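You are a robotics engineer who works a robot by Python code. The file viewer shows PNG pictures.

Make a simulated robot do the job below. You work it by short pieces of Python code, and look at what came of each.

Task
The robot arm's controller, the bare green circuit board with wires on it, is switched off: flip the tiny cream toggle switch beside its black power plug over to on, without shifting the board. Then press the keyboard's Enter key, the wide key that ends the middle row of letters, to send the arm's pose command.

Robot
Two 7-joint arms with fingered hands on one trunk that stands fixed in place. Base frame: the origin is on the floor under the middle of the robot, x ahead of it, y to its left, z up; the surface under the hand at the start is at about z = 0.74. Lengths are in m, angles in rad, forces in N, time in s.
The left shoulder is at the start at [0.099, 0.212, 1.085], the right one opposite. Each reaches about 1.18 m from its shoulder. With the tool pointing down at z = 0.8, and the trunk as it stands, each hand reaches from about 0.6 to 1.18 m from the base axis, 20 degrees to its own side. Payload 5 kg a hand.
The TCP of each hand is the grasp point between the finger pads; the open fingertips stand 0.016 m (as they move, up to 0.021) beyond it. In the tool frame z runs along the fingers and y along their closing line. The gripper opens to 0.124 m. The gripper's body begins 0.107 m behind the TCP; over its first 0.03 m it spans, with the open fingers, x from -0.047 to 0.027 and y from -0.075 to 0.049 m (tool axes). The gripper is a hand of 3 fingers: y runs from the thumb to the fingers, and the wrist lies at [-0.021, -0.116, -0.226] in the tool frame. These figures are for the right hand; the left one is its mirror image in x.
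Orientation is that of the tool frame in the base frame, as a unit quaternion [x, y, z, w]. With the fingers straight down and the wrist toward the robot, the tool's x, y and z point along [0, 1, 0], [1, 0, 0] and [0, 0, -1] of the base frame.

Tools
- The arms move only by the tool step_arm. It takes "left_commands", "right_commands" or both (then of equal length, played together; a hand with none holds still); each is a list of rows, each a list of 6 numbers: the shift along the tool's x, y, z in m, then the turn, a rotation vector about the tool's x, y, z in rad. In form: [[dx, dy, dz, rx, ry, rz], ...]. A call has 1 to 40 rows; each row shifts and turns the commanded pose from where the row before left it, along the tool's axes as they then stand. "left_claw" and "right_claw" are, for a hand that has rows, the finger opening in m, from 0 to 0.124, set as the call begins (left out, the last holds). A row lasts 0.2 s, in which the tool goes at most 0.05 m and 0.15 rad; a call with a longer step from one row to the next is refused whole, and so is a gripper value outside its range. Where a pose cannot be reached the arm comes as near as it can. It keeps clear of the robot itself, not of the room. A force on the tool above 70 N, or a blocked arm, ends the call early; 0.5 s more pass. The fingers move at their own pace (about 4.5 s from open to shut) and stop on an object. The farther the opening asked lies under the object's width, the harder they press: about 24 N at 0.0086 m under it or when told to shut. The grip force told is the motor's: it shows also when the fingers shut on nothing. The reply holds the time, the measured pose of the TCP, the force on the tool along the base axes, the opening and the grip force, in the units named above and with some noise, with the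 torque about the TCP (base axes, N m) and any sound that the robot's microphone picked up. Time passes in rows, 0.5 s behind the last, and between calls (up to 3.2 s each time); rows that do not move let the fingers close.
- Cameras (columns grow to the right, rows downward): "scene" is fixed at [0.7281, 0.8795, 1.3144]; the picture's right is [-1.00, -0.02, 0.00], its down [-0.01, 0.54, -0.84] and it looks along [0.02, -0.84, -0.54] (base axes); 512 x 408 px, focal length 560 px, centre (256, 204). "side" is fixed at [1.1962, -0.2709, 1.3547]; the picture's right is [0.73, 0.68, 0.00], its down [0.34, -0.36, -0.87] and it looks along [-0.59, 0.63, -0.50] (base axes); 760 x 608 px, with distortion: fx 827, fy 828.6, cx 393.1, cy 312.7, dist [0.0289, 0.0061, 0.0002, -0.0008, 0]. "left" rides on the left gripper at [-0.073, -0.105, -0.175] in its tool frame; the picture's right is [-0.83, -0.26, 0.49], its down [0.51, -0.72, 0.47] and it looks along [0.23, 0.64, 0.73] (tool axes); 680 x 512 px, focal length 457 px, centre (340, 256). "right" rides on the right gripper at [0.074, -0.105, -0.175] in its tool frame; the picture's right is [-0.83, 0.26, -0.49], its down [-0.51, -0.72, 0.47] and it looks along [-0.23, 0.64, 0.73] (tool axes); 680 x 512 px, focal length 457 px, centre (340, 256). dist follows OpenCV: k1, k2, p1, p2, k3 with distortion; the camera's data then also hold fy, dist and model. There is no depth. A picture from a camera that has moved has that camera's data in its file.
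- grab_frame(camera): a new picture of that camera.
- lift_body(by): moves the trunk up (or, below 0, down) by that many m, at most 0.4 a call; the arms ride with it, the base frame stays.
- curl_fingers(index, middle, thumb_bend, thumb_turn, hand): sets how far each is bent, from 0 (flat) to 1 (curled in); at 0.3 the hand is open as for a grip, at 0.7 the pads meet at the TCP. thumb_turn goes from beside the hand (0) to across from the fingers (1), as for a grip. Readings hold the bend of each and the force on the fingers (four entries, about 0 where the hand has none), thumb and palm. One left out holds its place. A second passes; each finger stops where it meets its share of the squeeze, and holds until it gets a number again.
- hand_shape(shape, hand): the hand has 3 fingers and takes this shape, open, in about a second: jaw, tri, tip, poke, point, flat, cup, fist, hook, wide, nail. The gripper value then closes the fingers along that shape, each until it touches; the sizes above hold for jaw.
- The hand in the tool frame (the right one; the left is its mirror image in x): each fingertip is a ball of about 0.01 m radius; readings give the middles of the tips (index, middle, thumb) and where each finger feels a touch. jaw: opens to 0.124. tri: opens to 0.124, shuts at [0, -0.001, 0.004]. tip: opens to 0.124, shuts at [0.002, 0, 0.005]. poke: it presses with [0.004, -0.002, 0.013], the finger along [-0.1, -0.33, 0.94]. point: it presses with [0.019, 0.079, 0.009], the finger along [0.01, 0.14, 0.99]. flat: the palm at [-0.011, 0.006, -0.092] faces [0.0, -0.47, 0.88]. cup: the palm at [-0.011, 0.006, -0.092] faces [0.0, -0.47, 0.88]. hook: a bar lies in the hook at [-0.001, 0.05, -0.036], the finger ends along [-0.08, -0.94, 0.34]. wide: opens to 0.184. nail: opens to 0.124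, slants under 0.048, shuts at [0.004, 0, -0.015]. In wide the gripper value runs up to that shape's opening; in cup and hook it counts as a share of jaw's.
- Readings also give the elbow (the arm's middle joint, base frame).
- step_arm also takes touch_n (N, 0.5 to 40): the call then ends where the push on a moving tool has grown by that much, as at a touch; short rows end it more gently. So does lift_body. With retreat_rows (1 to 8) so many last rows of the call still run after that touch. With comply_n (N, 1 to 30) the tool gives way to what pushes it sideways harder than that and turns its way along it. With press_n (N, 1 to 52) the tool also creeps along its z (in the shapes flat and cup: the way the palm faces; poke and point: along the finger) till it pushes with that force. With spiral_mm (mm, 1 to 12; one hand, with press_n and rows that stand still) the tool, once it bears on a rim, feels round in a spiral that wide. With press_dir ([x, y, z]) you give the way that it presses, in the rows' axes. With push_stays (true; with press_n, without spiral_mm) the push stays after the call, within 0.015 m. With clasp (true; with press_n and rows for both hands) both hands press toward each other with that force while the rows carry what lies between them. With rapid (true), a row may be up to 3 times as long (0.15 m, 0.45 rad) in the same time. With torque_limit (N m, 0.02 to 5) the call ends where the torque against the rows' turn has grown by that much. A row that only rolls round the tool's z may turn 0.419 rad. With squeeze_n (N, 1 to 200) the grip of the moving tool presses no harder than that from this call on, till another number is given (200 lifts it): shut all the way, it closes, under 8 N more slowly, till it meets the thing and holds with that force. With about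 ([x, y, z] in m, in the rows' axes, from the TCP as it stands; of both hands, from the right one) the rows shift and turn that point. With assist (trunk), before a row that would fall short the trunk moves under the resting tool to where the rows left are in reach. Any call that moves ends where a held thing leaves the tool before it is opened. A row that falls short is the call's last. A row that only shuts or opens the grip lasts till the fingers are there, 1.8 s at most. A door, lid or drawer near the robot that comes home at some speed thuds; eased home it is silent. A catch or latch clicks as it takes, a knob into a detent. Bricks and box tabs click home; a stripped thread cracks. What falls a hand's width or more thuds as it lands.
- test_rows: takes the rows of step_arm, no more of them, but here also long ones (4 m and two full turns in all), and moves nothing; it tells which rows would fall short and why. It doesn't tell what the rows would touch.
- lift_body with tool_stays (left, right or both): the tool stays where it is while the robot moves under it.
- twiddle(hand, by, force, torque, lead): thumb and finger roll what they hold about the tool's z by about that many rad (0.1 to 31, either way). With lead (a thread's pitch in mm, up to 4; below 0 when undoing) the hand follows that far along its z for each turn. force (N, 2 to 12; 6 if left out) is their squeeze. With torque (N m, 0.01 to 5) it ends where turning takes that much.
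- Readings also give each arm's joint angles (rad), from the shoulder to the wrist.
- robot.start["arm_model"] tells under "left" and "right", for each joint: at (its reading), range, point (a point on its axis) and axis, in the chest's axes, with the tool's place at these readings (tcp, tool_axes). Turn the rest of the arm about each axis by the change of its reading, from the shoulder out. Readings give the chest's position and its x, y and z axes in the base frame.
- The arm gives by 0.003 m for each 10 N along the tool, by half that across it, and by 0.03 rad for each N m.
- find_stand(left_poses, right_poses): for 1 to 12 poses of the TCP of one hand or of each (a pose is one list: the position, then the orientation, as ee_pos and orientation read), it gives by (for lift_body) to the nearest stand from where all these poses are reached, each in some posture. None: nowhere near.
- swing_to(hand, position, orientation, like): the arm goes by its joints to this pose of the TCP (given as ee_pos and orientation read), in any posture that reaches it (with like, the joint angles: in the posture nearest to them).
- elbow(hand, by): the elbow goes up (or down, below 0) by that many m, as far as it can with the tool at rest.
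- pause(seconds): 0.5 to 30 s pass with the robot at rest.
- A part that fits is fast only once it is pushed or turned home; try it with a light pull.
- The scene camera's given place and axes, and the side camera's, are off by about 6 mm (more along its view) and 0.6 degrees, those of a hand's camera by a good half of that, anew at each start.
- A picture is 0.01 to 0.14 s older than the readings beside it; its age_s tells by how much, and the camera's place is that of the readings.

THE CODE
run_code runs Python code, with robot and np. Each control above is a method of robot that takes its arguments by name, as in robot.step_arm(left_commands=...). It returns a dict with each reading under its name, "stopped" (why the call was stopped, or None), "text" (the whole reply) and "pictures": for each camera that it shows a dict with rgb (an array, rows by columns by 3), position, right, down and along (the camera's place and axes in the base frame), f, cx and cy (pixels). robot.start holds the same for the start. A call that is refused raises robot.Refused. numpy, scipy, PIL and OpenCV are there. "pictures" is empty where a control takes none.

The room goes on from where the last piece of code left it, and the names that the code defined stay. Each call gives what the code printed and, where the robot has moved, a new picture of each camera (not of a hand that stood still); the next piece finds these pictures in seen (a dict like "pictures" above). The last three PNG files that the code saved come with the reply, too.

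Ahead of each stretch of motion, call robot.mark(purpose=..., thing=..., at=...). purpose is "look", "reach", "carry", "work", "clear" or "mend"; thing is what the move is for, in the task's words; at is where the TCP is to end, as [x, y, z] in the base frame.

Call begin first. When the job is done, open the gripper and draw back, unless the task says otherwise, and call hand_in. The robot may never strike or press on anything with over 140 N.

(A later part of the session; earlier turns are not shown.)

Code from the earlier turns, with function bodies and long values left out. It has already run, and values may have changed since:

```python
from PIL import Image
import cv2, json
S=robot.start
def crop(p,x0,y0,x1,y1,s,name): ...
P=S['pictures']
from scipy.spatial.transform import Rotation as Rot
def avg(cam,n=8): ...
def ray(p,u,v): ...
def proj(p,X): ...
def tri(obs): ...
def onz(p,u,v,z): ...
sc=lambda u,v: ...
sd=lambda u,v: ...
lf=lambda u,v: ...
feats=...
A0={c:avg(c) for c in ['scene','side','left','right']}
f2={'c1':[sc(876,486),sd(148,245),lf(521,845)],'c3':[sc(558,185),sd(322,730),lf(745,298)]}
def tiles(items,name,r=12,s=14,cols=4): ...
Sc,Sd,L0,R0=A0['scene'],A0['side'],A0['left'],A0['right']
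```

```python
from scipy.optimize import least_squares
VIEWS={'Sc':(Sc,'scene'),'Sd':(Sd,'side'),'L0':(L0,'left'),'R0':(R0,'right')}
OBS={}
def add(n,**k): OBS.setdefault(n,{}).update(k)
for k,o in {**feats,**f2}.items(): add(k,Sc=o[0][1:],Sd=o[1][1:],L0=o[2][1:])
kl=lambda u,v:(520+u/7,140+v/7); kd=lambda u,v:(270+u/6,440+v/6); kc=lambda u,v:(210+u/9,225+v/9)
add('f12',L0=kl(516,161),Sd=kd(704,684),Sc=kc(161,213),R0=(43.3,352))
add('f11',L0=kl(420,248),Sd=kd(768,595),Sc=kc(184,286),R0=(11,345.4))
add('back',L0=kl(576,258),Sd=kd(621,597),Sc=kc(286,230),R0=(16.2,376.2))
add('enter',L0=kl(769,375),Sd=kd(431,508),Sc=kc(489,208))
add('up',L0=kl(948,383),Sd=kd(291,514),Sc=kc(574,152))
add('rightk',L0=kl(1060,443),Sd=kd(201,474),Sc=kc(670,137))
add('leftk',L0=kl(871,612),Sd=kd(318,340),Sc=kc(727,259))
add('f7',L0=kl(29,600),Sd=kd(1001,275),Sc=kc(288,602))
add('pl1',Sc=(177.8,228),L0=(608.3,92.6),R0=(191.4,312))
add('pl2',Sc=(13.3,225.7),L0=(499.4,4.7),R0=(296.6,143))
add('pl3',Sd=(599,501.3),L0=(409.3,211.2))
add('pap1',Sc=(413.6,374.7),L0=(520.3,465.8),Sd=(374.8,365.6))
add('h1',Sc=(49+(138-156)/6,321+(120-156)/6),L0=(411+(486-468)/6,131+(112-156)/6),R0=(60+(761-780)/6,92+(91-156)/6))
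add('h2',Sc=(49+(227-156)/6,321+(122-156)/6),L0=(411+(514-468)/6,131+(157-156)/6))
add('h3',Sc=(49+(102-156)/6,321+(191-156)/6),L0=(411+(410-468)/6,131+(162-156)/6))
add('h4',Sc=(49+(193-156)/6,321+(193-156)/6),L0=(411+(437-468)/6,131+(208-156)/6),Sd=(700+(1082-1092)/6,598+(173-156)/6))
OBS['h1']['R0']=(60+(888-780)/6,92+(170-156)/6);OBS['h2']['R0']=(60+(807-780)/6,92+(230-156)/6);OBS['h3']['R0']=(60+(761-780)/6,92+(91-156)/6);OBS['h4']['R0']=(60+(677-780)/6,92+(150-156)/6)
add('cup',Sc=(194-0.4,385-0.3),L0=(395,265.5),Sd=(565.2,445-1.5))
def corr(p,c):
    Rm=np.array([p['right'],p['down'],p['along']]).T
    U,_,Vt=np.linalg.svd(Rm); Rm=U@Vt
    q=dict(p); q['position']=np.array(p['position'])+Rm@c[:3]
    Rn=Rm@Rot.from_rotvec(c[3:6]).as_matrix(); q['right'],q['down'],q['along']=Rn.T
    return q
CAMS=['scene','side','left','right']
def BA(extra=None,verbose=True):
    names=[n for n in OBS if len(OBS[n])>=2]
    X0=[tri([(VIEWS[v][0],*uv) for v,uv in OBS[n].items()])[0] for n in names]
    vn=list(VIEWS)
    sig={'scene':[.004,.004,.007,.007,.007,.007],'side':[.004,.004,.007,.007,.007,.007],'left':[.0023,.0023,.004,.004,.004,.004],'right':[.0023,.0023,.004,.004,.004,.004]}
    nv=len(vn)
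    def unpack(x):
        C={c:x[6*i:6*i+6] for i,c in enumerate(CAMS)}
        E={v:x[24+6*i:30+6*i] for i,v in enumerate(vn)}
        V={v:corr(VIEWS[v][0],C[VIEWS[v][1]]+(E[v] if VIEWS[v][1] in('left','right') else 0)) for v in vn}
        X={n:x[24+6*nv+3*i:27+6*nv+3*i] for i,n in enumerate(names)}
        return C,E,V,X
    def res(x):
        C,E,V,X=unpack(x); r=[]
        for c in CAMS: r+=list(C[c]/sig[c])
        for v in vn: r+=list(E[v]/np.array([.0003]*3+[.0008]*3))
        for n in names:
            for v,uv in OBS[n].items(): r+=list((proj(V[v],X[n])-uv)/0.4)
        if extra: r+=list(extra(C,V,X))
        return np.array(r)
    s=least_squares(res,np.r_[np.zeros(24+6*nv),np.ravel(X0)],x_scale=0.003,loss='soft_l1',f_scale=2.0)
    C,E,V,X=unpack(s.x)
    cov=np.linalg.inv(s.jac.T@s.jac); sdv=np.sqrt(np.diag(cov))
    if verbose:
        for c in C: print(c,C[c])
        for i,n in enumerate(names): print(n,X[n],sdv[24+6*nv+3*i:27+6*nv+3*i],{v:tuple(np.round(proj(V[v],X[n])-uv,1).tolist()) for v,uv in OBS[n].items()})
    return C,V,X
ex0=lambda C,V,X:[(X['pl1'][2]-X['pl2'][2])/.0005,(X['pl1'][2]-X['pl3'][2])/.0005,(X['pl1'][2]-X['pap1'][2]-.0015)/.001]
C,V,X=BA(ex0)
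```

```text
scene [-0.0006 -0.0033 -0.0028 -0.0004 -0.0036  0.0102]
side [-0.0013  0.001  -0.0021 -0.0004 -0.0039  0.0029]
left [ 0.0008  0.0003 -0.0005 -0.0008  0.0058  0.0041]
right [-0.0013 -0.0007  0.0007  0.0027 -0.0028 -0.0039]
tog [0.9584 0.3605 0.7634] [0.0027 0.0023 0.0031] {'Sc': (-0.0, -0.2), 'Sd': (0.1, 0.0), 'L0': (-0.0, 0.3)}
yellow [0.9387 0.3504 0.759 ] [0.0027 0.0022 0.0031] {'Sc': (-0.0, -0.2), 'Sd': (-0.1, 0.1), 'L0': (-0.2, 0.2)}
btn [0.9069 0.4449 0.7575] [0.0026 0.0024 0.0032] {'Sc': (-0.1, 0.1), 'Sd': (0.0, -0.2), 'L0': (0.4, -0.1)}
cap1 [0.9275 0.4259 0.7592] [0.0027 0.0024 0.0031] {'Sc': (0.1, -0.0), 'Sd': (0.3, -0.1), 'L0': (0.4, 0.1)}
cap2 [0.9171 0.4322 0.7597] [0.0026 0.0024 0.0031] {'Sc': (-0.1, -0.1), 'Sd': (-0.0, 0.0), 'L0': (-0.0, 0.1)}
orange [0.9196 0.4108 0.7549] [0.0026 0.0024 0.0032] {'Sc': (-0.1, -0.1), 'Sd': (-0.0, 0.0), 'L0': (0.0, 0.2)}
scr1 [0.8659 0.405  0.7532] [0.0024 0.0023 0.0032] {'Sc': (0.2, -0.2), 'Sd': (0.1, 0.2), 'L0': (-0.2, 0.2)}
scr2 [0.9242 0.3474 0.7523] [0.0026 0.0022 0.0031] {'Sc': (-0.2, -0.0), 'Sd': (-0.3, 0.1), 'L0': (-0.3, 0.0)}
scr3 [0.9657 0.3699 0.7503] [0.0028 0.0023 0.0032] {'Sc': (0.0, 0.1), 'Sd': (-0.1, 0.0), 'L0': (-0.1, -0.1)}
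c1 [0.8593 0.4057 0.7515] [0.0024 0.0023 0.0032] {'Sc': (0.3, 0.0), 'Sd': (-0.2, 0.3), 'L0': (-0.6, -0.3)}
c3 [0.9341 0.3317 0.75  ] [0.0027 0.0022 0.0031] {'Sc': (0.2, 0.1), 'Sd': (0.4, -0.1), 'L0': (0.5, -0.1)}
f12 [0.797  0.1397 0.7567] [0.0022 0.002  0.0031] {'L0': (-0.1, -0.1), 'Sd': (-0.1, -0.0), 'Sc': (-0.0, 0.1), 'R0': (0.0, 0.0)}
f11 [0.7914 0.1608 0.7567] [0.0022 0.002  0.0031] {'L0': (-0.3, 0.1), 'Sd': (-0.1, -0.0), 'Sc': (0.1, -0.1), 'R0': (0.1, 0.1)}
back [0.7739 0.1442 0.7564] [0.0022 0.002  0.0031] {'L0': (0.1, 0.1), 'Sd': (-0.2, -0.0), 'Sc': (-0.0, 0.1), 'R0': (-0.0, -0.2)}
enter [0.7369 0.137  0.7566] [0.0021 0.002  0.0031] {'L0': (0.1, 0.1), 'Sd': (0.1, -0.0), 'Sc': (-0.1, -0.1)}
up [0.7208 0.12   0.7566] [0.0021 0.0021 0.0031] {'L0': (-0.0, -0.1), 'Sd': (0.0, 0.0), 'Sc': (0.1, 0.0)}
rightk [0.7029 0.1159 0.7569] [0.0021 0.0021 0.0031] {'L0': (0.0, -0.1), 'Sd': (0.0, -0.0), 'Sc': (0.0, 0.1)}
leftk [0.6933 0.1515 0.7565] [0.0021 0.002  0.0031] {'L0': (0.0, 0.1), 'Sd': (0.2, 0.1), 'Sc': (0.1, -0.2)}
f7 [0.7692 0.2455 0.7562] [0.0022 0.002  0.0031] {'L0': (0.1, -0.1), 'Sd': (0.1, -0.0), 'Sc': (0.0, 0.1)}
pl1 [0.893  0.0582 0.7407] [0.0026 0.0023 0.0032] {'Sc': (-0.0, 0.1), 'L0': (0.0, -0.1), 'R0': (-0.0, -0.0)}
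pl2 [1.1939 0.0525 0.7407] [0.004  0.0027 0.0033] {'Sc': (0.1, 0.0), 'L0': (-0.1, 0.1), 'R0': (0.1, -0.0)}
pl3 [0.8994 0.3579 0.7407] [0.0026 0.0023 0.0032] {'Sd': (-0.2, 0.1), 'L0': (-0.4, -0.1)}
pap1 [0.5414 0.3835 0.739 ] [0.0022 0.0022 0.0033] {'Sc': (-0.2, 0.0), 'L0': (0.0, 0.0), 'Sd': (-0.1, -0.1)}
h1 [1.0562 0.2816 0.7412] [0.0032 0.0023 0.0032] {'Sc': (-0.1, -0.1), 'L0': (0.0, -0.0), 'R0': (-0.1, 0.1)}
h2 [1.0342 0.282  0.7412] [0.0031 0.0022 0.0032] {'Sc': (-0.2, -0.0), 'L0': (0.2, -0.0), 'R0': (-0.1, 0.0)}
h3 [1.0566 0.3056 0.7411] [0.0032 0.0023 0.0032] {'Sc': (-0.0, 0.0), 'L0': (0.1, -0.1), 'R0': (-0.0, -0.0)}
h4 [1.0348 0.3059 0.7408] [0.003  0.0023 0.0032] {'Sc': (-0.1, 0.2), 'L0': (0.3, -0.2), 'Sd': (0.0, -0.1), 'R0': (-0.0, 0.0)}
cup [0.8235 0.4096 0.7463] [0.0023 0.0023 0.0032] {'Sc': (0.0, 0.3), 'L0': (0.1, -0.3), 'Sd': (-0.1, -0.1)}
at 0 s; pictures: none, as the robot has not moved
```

```python
def Rtool(head,pitch=0,roll=0):
    h=np.radians(head); y=np.array([np.cos(h),np.sin(h),0]); z=np.array([0,0,-1.]); x=np.cross(y,z)
    R=np.array([x,y,z]).T
    return R@Rot.from_rotvec([-np.radians(pitch),0,0]).as_matrix()@Rot.from_rotvec([0,np.radians(roll),0]).as_matrix()
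def rows_through(poses):
    rows=[]
    for (p0,R0_),(p1,R1) in zip(poses[:-1],poses[1:]):
        rows.append([float(a) for a in np.r_[R0_.T@(p1-p0),Rot.from_matrix(R0_.T@R1).as_rotvec()]])
    return rows
def path(p0,Ra,p1,Rb,n,via=None):
    p0=np.array(p0,float);p1=np.array(p1,float); rv=Rot.from_matrix(Ra.T@Rb).as_rotvec(); out=[]
    for i in range(n+1):
        t=i/n; s=0.5-0.5*np.cos(np.pi*t)
        p=p0+(p1-p0)*s if via is None else (1-s)**2*p0+2*s*(1-s)*np.array(via)+s*s*p1
        out.append((p,Ra@Rot.from_rotvec(rv*s).as_matrix()))
    return out
def pose(r,h='left'): return np.array(r[h+'_ee_pos']),Rot.from_quat(r[h+'_orientation']).as_matrix()
p0,Ra=pose(S)
ang=np.radians(44.5); U=np.array([np.cos(ang),np.sin(ang),0]); W=np.array([np.sin(ang),-np.cos(ang),0])
for hd,pt in [(-45,10),(-45,0),(-30,10),(-15,10)]:
    Rb=Rtool(hd,pt); print(hd,pt,'finger',Rb@[0.1,-0.33,0.94])
    tg=X['tog']-0.012*U
    ps=path(p0,Ra,tg+[0,0,.06],Rb,18)+[(tg,Rb),(tg+0.02*U,Rb),(tg+[0,0,.06],Rb),(X['enter']+[0,0,.06],Rb),(X['enter']+[0,0,.01],Rb)]
    print(robot.test_rows(left_commands=rows_through(ps))['text'])
```

```text
-45 10 finger [-0.0437  0.1851 -0.983 ]
every row is in reach
left fingertips at the last pose, as now bent (base frame): [[0.781, 0.081, 0.775], [0.799, 0.098, 0.774], [0.688, 0.187, 0.752]]
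-45 0 finger [-0.1626  0.3041 -0.94  ]
every row is in reach
left fingertips at the last pose, as now bent (base frame): [[0.781, 0.081, 0.762], [0.799, 0.098, 0.762], [0.686, 0.188, 0.765]]
-30 10 finger [-0.0901  0.1675 -0.983 ]
every row is in reach
left fingertips at the last pose, as now bent (base frame): [[0.794, 0.094, 0.775], [0.807, 0.115, 0.774], [0.676, 0.172, 0.752]]
-15 10 finger [-0.1304  0.1385 -0.983 ]
every row is in reach
left fingertips at the last pose, as now bent (base frame): [[0.804, 0.11, 0.775], [0.81, 0.134, 0.774], [0.67, 0.155, 0.752]]
at 0 s; pictures: scene, side
```

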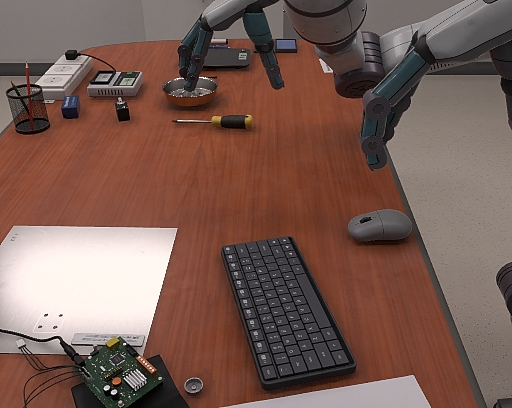

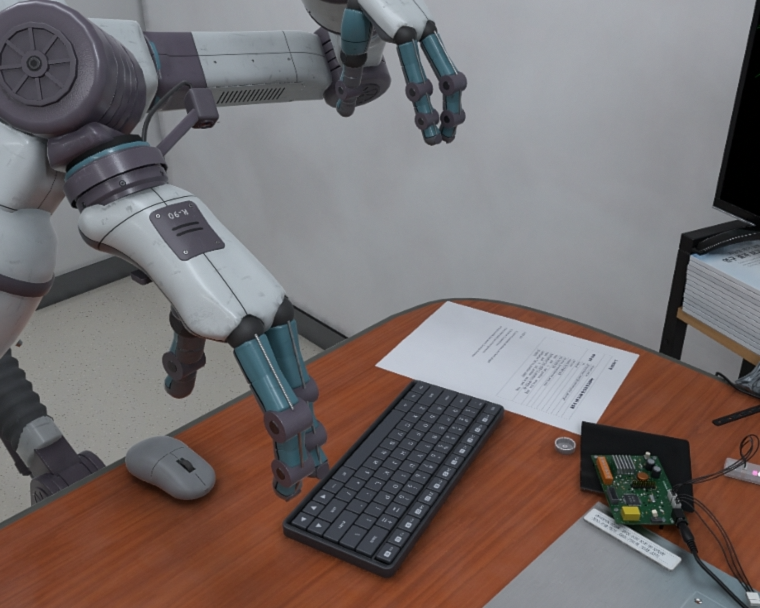

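```python
print('monitor corner',tri([(V['L0'],183,66),(V['Sd'],714,205)]))
print('shelf corner',tri([(V['L0'],218,60),(V['Sd'],760,222)]), onz(V['Sd'],668,358,0.74))
robot.mark(purpose='reach',thing='cream toggle switch',at=[0.950,0.352,0.82])
r=robot.hand_shape(shape='poke',hand='left'); print(r['text'])
```

```text
monitor corner (array([0.9247, 0.4561, 1.0682]), [array([13.1,  6.7]), array([  8.1, -13.3])])
shelf corner (array([0.967 , 0.4411, 1.0517]), [array([-3.4, -1.8]), array([-2.7,  3.8])]) [0.8206 0.6658 0.74  ]
time: 1.6
left_ee_pos: [0.5562, 0.3983, 1.0775]
left_orientation: [0.707, 0.707, -0.001, 0.0]
left_wrist_force: [-0.9, 0.2, -0.5]
left_moment: [-0.01, -0.04, -0.02]
left_finger_gap: 0.0
left_gripper_force: 0.0
left_shape: poke
left_bend: [0.65, 0.89, 1.0, 0.94]
left_finger forces: [0.0, 0.1, 0.0, 0.1, 0.0, 0.1]
left_fingertips: [[-0.0028, 0.0101, 0.0057], [0.0134, -0.0029, -0.0504], [-0.0147, -0.0011, -0.0452]]
left_joint angles: [1.426, 1.353, -0.11, 2.267, 1.431, -1.74, 0.714]
left_elbow: [0.1998, 0.6777, 1.0338]
right_ee_pos: [0.7901, -0.0062, 0.992]
right_orientation: [0.707, 0.707, -0.001, 0.0]
right_wrist_force: [-0.8, 0.2, -0.3]
right_moment: [0.0, 0.0, 0.0]
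right_finger_gap: 0.1236
right_gripper_force: 0.0
right_shape: jaw
right_bend: [0.3, 0.3, 0.3, 0.97]
right_finger forces: [0.1, 0.0, 0.1, 0.0, 0.0, 0.0]
right_fingertips: [[0.0084, 0.0714, 0.0038], [-0.0159, 0.0722, 0.0053], [0.0004, -0.0719, 0.002]]
right_joint angles: [1.766, 0.271, -0.693, 1.834, 0.56, -2.011, 0.824]
right_elbow: [0.5359, -0.3176, 0.9115]
trunk travel left (down, up): [-0.273, 0.29]
chest position: [0.0827, -0.0006, 1.0966]
chest axes: [[0.8066, 0.0, -0.591], [0.0, 1.0, 0.0], [0.591, 0.0, 0.8066]]
at 2 s; pictures: scene, left, side
```

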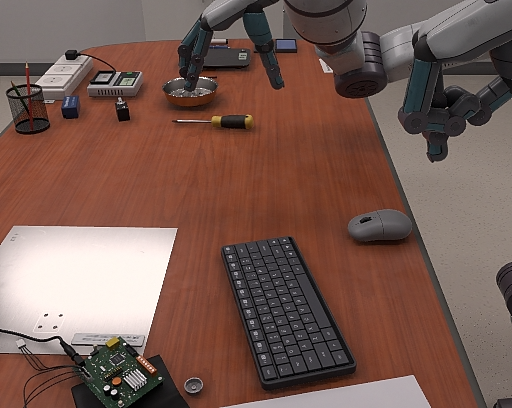

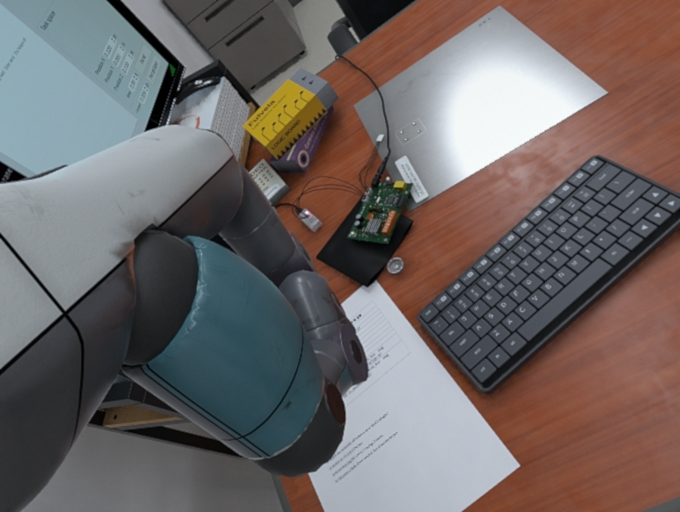

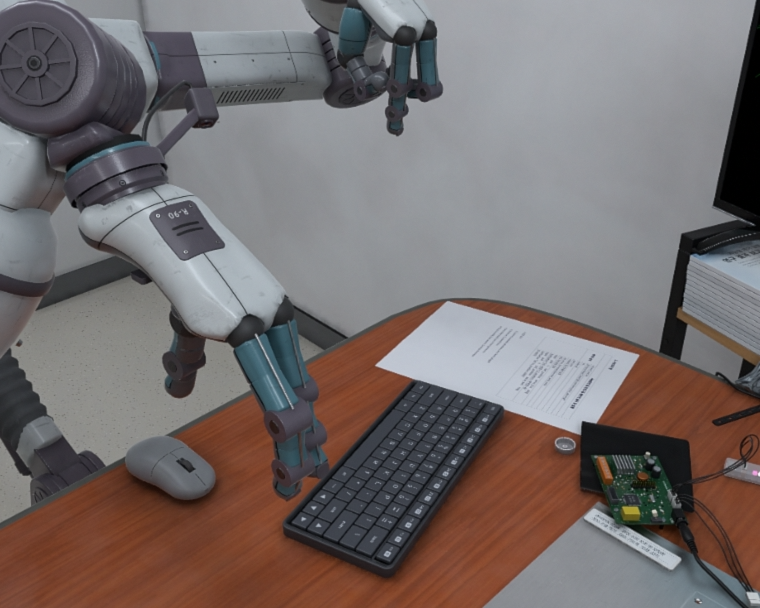

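```python
def plane(p,a,b):
    o,d1=ray(p,*a);_,d2=ray(p,*b);n=np.cross(d1,d2);return o,n/np.linalg.norm(n)
o,n=plane(V['L0'],(183,66),(165,125))
for uv in [(714,205),(760,226)]:
    o2,d=ray(V['Sd'],*uv); print('monitor edge',o2+d*((o-o2)@n)/(d@n))
r=robot.hand_shape(shape='point',hand='left'); print(r['text'])
A1={c:avg(c,6) for c in ['scene','side','left']}
p,R=pose(r); tip=p+R@np.array(r['left_fingertips'][0]); print(tip)
tiles([(A1[c],*proj(corr(A1[c],C[c]),tip)) for c in A1],'a.png',r=40,s=6,cols=3)
r1=r
```

```text
monitor edge [0.7952 0.7844 0.9183]
monitor edge [0.8634 0.7736 0.9114]
time: 3.2
left_ee_pos: [0.5563, 0.3983, 1.0775]
left_orientation: [0.707, 0.707, -0.001, 0.0]
left_wrist_force: [0.0, -0.1, -0.8]
left_moment: [0.01, -0.01, 0.01]
left_finger_gap: 0.0
left_gripper_force: 0.0
left_shape: point
left_bend: [0.27, 0.97, 1.0, 0.62]
left_finger forces: [0.0, 0.0, 0.1, 0.1, 0.0, 0.0]
left_fingertips: [[-0.0183, 0.0781, -0.0001], [0.0145, -0.0101, -0.0631], [-0.0239, 0.0384, -0.0328]]
left_joint angles: [1.428, 1.351, -0.112, 2.267, 1.431, -1.742, 0.714]
left_elbow: [0.1998, 0.6777, 1.0338]
right_ee_pos: [0.7901, -0.0062, 0.992]
right_orientation: [0.707, 0.707, -0.001, 0.0]
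right_wrist_force: [0.1, 1.6, 0.3]
right_moment: [-0.05, -0.02, 0.0]
right_finger_gap: 0.1236
right_gripper_force: 0.0
right_shape: jaw
right_bend: [0.3, 0.3, 0.3, 0.97]
right_finger forces: [0.0, 0.0, 0.1, 0.0, 0.0, 0.0]
right_fingertips: [[0.0084, 0.0714, 0.0038], [-0.0159, 0.0722, 0.0053], [0.0004, -0.0719, 0.002]]
right_joint angles: [1.766, 0.271, -0.693, 1.834, 0.56, -2.011, 0.824]
right_elbow: [0.5359, -0.3176, 0.9115]
trunk travel left (down, up): [-0.273, 0.29]
chest position: [0.0828, -0.0006, 1.0966]
chest axes: [[0.8066, 0.0, -0.5911], [0.0, 1.0, 0.0], [0.5911, 0.0, 0.8066]]
[0.6344 0.38   1.0775]
at 3 s; pictures: scene, side, a.png
```

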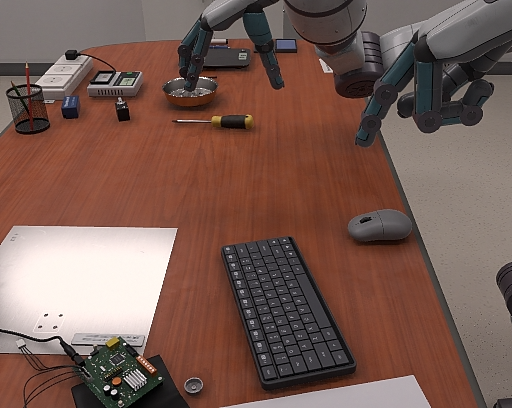

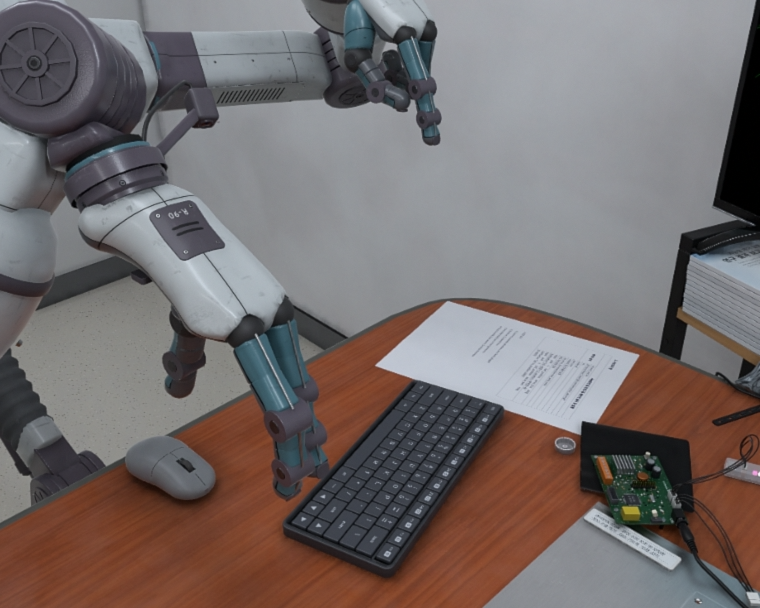

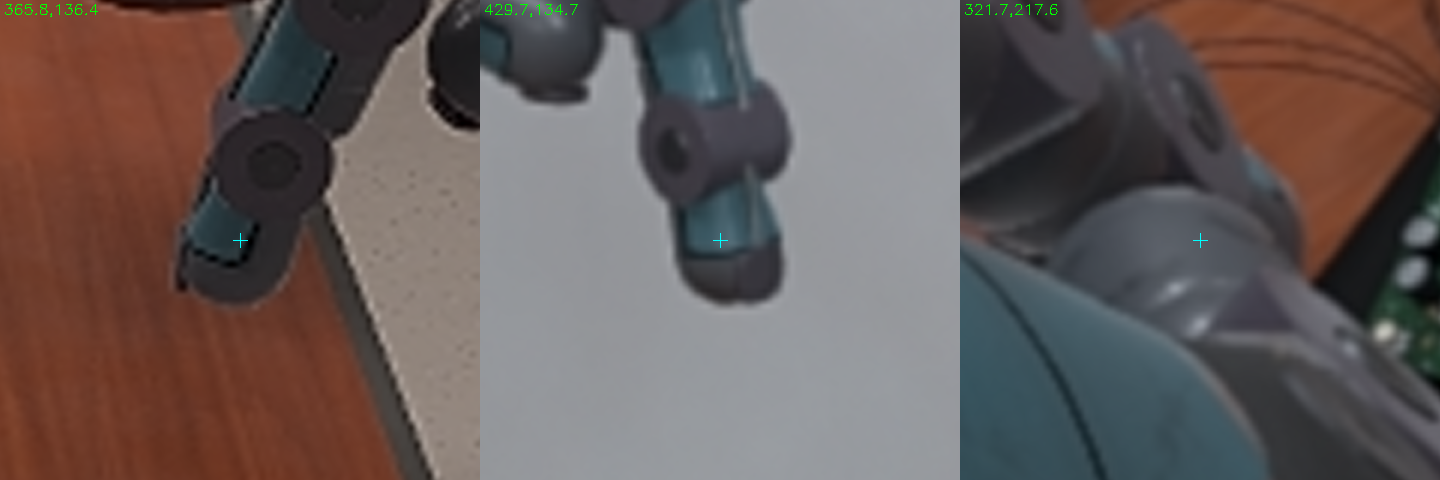

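```python
r=robot.curl_fingers(thumb_turn=0.94,hand='left'); print({k:r[k] for k in r if k.startswith('left')})
A1={c:avg(c,6) for c in ['scene','side','left']}
p,R=pose(r); tip=p+R@np.array(r['left_fingertips'][0]); print(tip)
tiles([(A1[c],*proj(corr(A1[c],C[c]),tip)) for c in A1],'a.png',r=24,s=10,cols=3)
crop(A1['left'],0,0,680,512,1,'b.png')
r1=r
```

```text
{'left_ee_pos': [0.5564, 0.3983, 1.0774], 'left_orientation': [0.707, 0.707, -0.001, -0.001], 'left_wrist_force': [-1.0, 1.0, 0.3], 'left_mean force': [-0.07, 0.27, -0.16], 'left_moment': [-0.01, 0.02, -0.02], 'left_finger_gap': 0.0354, 'left_gripper_force': 0.0, 'left_shape': 'fingers', 'left_bend': [0.28, 1.0, 1.0, 0.91], 'left_finger forces': [0.1, 0.0, 0.0, 0.0, 0.1, 0.0], 'left_fingertips': [[-0.0193, 0.0762, -0.0007], [0.0141, -0.009, -0.069], [-0.0172, 0.0384, -0.032]], 'left_joint angles': [1.428, 1.351, -0.112, 2.267, 1.431, -1.742, 0.714], 'left_elbow': [0.2033, 0.6789, 1.0331]}
[0.6326 0.379  1.0779]
at 4 s; pictures: scene, left, side, a.png, b.png
```

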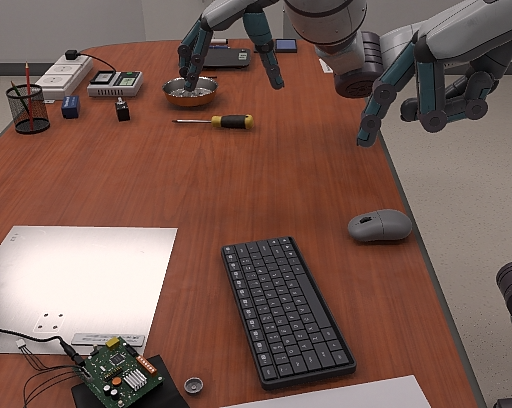

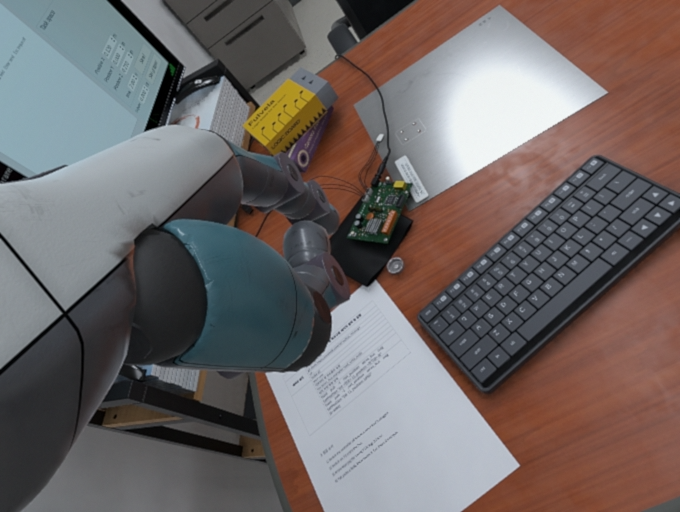

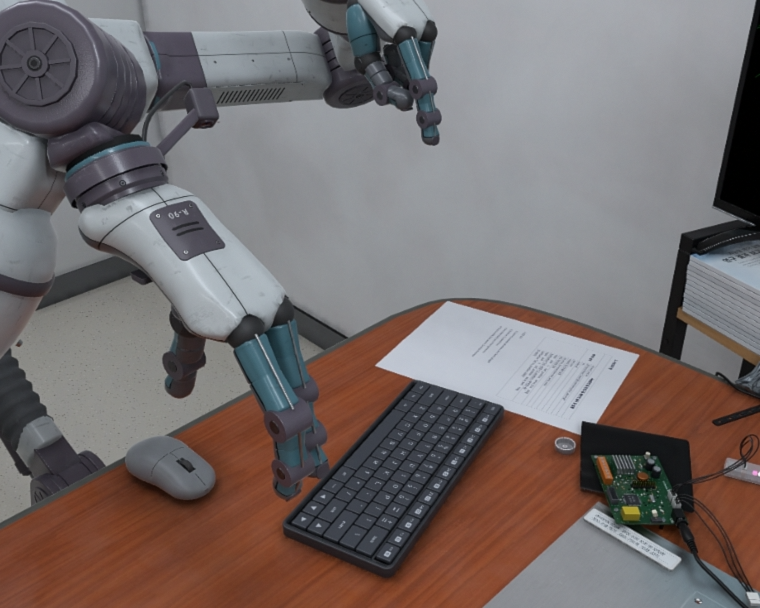

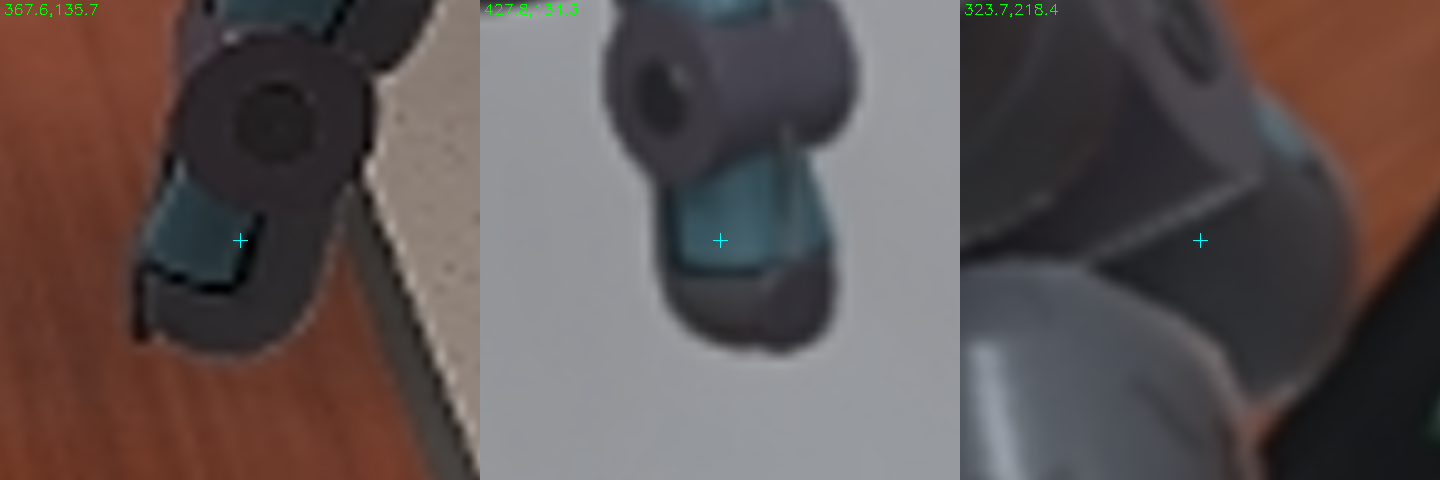

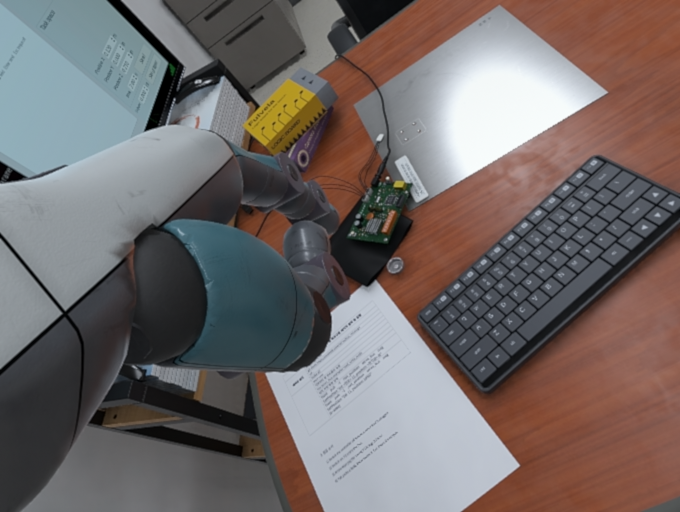

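```python
TIP=np.array([-0.019,0.078,0.0])
p0,Ra=pose(r1)
for hd,pt in [(44.5,0),(44.5,-10),(44.5,-20),(30,-15)]:
    Rb=Rtool(hd,pt); print(hd,pt)
    tg=X['tog']-0.012*U+[0,0,.006]-Rb@TIP
    ps=path(p0,Ra,tg+[0,0,.065],Rb,18)+[(tg,Rb),(tg+0.015*U,Rb)]
    print(robot.test_rows(left_commands=rows_through(ps))['text'])
```

```text
44.5 0
every row is in reach
left fingertips at the last pose, as now bent (base frame): [[0.961, 0.361, 0.77], [0.876, 0.325, 0.839], [0.932, 0.335, 0.802]]
44.5 -10
every row is in reach
left fingertips at the last pose, as now bent (base frame): [[0.961, 0.361, 0.77], [0.886, 0.334, 0.853], [0.936, 0.34, 0.809]]
44.5 -20
every row is in reach
left fingertips at the last pose, as now bent (base frame): [[0.961, 0.361, 0.771], [0.897, 0.345, 0.865], [0.941, 0.345, 0.814]]
30 -15
every row is in reach
left fingertips at the last pose, as now bent (base frame): [[0.961, 0.362, 0.77], [0.888, 0.358, 0.859], [0.934, 0.349, 0.811]]
at 4 s; pictures: scene, side
```

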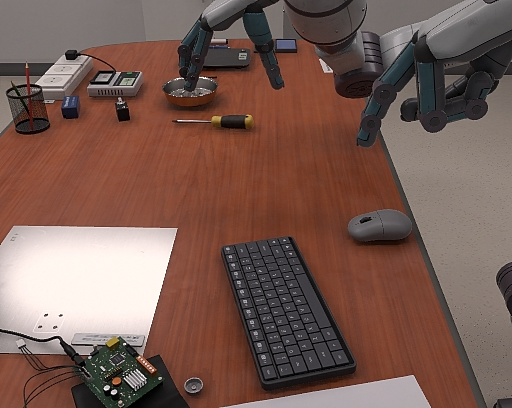

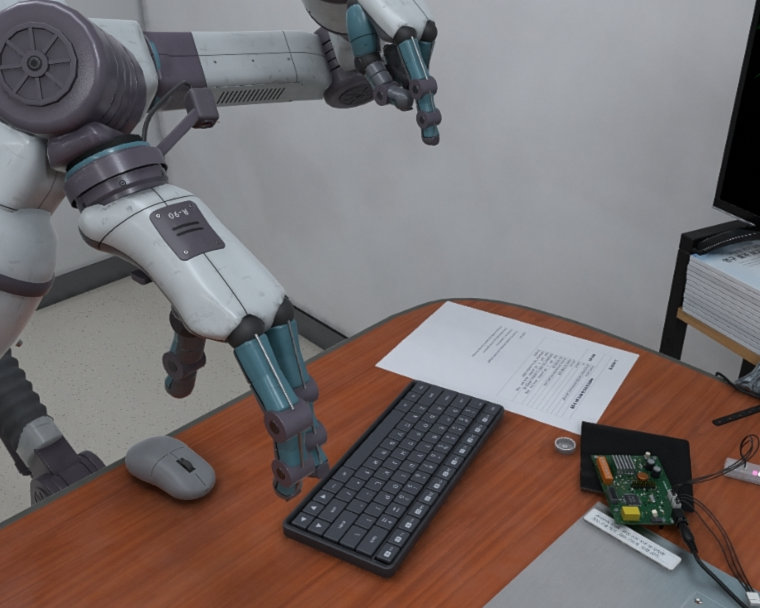

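```python
Rb=Rtool(44.5,-12)
tg=X['tog']-0.013*U+[0,0,.068]-Rb@TIP
ps=path(p0,Ra,tg,Rb,18,via=[tg[0]-0.06,tg[1]+0.02,1.0])
rows=rows_through(ps); print(np.abs(np.linalg.norm(np.array(rows)[:,:3],axis=1)).max())
t=robot.test_rows(left_commands=rows)['text']; print(t)
assert t.startswith('every row')
robot.mark(purpose='reach',thing='cream toggle switch',at=[float(a) for a in tg])
r=robot.step_arm(left_commands=rows); print(r['text']); print(tg,Rot.from_matrix(Rb).as_quat())
r2=r
A2={c:avg(c,8) for c in ['scene','side','left']}
p,R=pose(r); tip=p+R@np.array(r['left_fingertips'][0]); print(tip)
uv=proj(corr(A2['left'],C['left']),X['tog']); print(uv)
tiles([(A2['left'],*np.round(uv))],'a.png',r=60,s=9,cols=1)
```

```text
0.03735349587496707
every row is in reach
left fingertips at the last pose, as now bent (base frame): [[0.949, 0.35, 0.832], [0.876, 0.325, 0.918], [0.926, 0.329, 0.872]]
time: 8.2
left_ee_pos: [0.8825, 0.3109, 0.8477]
left_orientation: [0.385, 0.917, -0.095, -0.04]
left_wrist_force: [-0.6, 1.1, -0.1]
left_moment: [-0.02, -0.04, -0.01]
left_finger_gap: 0.0359
left_gripper_force: 0.1
left_shape: fingers
left_bend: [0.28, 1.0, 1.0, 0.92]
left_finger forces: [0.0, 0.1, 0.1, 0.0, 0.1, 0.0]
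left_fingertips: [[-0.0193, 0.0762, -0.0007], [0.0141, -0.009, -0.069], [-0.0161, 0.0383, -0.0329]]
left_joint angles: [1.775, 0.686, -0.866, 1.496, 0.74, -1.833, 1.253]
left_elbow: [0.461, 0.4956, 0.9461]
right_ee_pos: [0.7902, -0.0064, 0.9919]
right_orientation: [0.707, 0.707, -0.001, 0.0]
right_wrist_force: [-0.1, 0.6, -0.9]
right_moment: [0.02, 0.0, -0.01]
right_finger_gap: 0.1236
right_gripper_force: 0.1
right_shape: jaw
right_bend: [0.3, 0.3, 0.3, 0.97]
right_finger forces: [0.0, 0.0, 0.0, 0.0, 0.0, 0.0]
right_fingertips: [[0.0084, 0.0714, 0.0038], [-0.0159, 0.0722, 0.0053], [0.0004, -0.0719, 0.002]]
right_joint angles: [1.766, 0.271, -0.693, 1.834, 0.56, -2.011, 0.824]
right_elbow: [0.5359, -0.3176, 0.9115]
left joints allow a turn about the tool's z of: [2.793, -1.745]
trunk travel left (down, up): [-0.273, 0.29]
chest position: [0.0829, -0.0007, 1.0966]
chest axes: [[0.8066, 0.0, -0.5911], [0.0, 1.0, 0.0001], [0.5911, -0.0001, 0.8066]]
[0.8814 0.3114 0.8476] [ 0.3846  0.9171 -0.0964 -0.0404]
[0.9494 0.3495 0.8328]
[358.2951 241.8578]
at 8 s; pictures: scene, left, side, a.png
```

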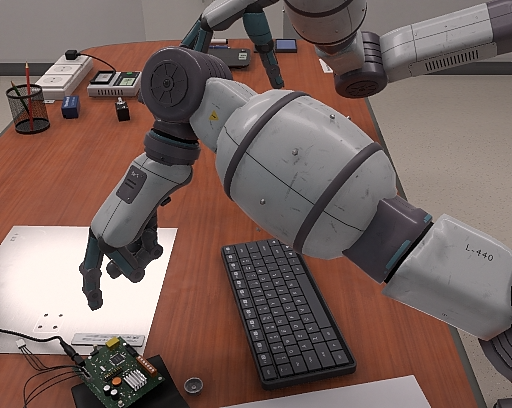

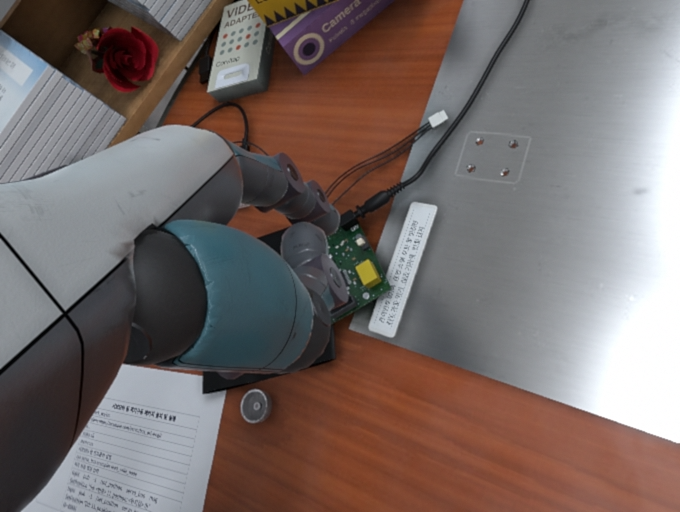

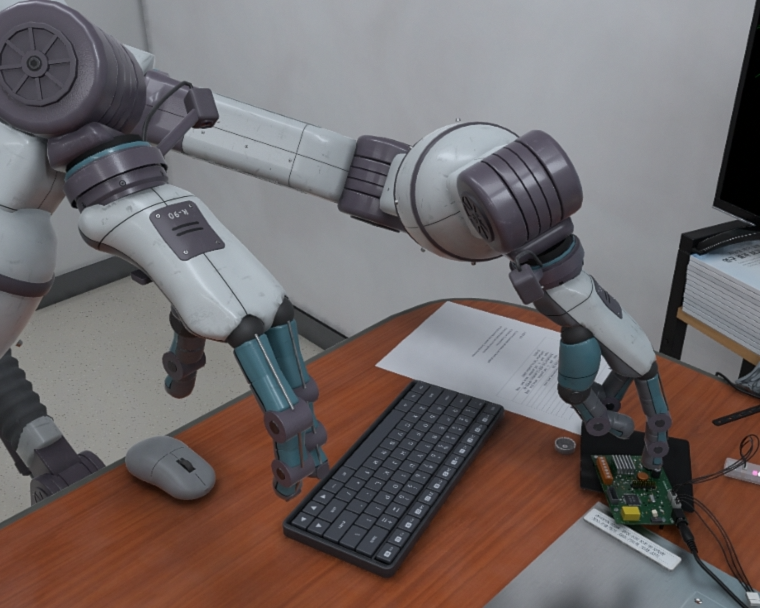

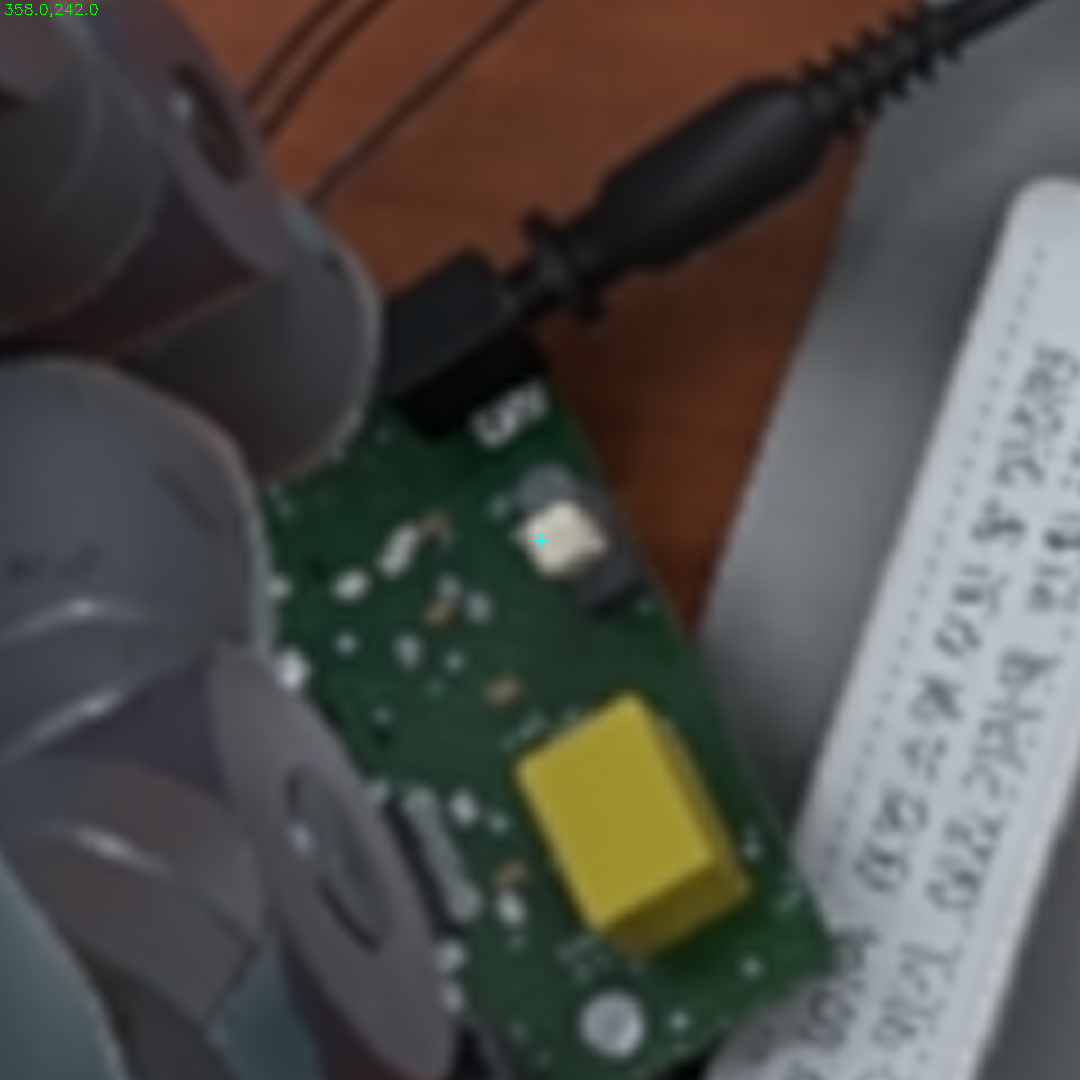

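```python
L2=A2['left']; L2c=corr(L2,C['left'])
tiles([(L2,*np.round(proj(L2c,X[n]))) for n in ['h1','h2','h3','h4','pl3','cup','tog','c3']],'a.png',r=20,s=7)
def gam(p,g=0.6):
    q=dict(p); q['rgb']=255*(np.clip(p['rgb'],0,255)/255.)**g; return q
tiles([(gam(A2['scene']),95,302),(gam(A2['side']),652,463),(gam(A2['left']),324,218)],'b.png',r=20,s=12,cols=3)
for c in A2: print(proj(corr(A2[c],C[c]),p+R@TIP))
print({k:v for k,v in L2.items() if k!='rgb'})
```

```text
[ 94.8799 301.6678]
[652.37   459.1417]
[321.6799 217.6576]
{'position': array([0.887 , 0.2112, 1.041 ]), 'right': array([ 0.3245, -0.8442, -0.4267]), 'down': array([-0.9289, -0.1992, -0.3122]), 'along': array([ 0.1786,  0.4977, -0.8488]), 'f': 457.3, 'cx': 340.0, 'cy': 256.0, 'age_s': 0.024}
at 8 s; pictures: a.png, b.png
```

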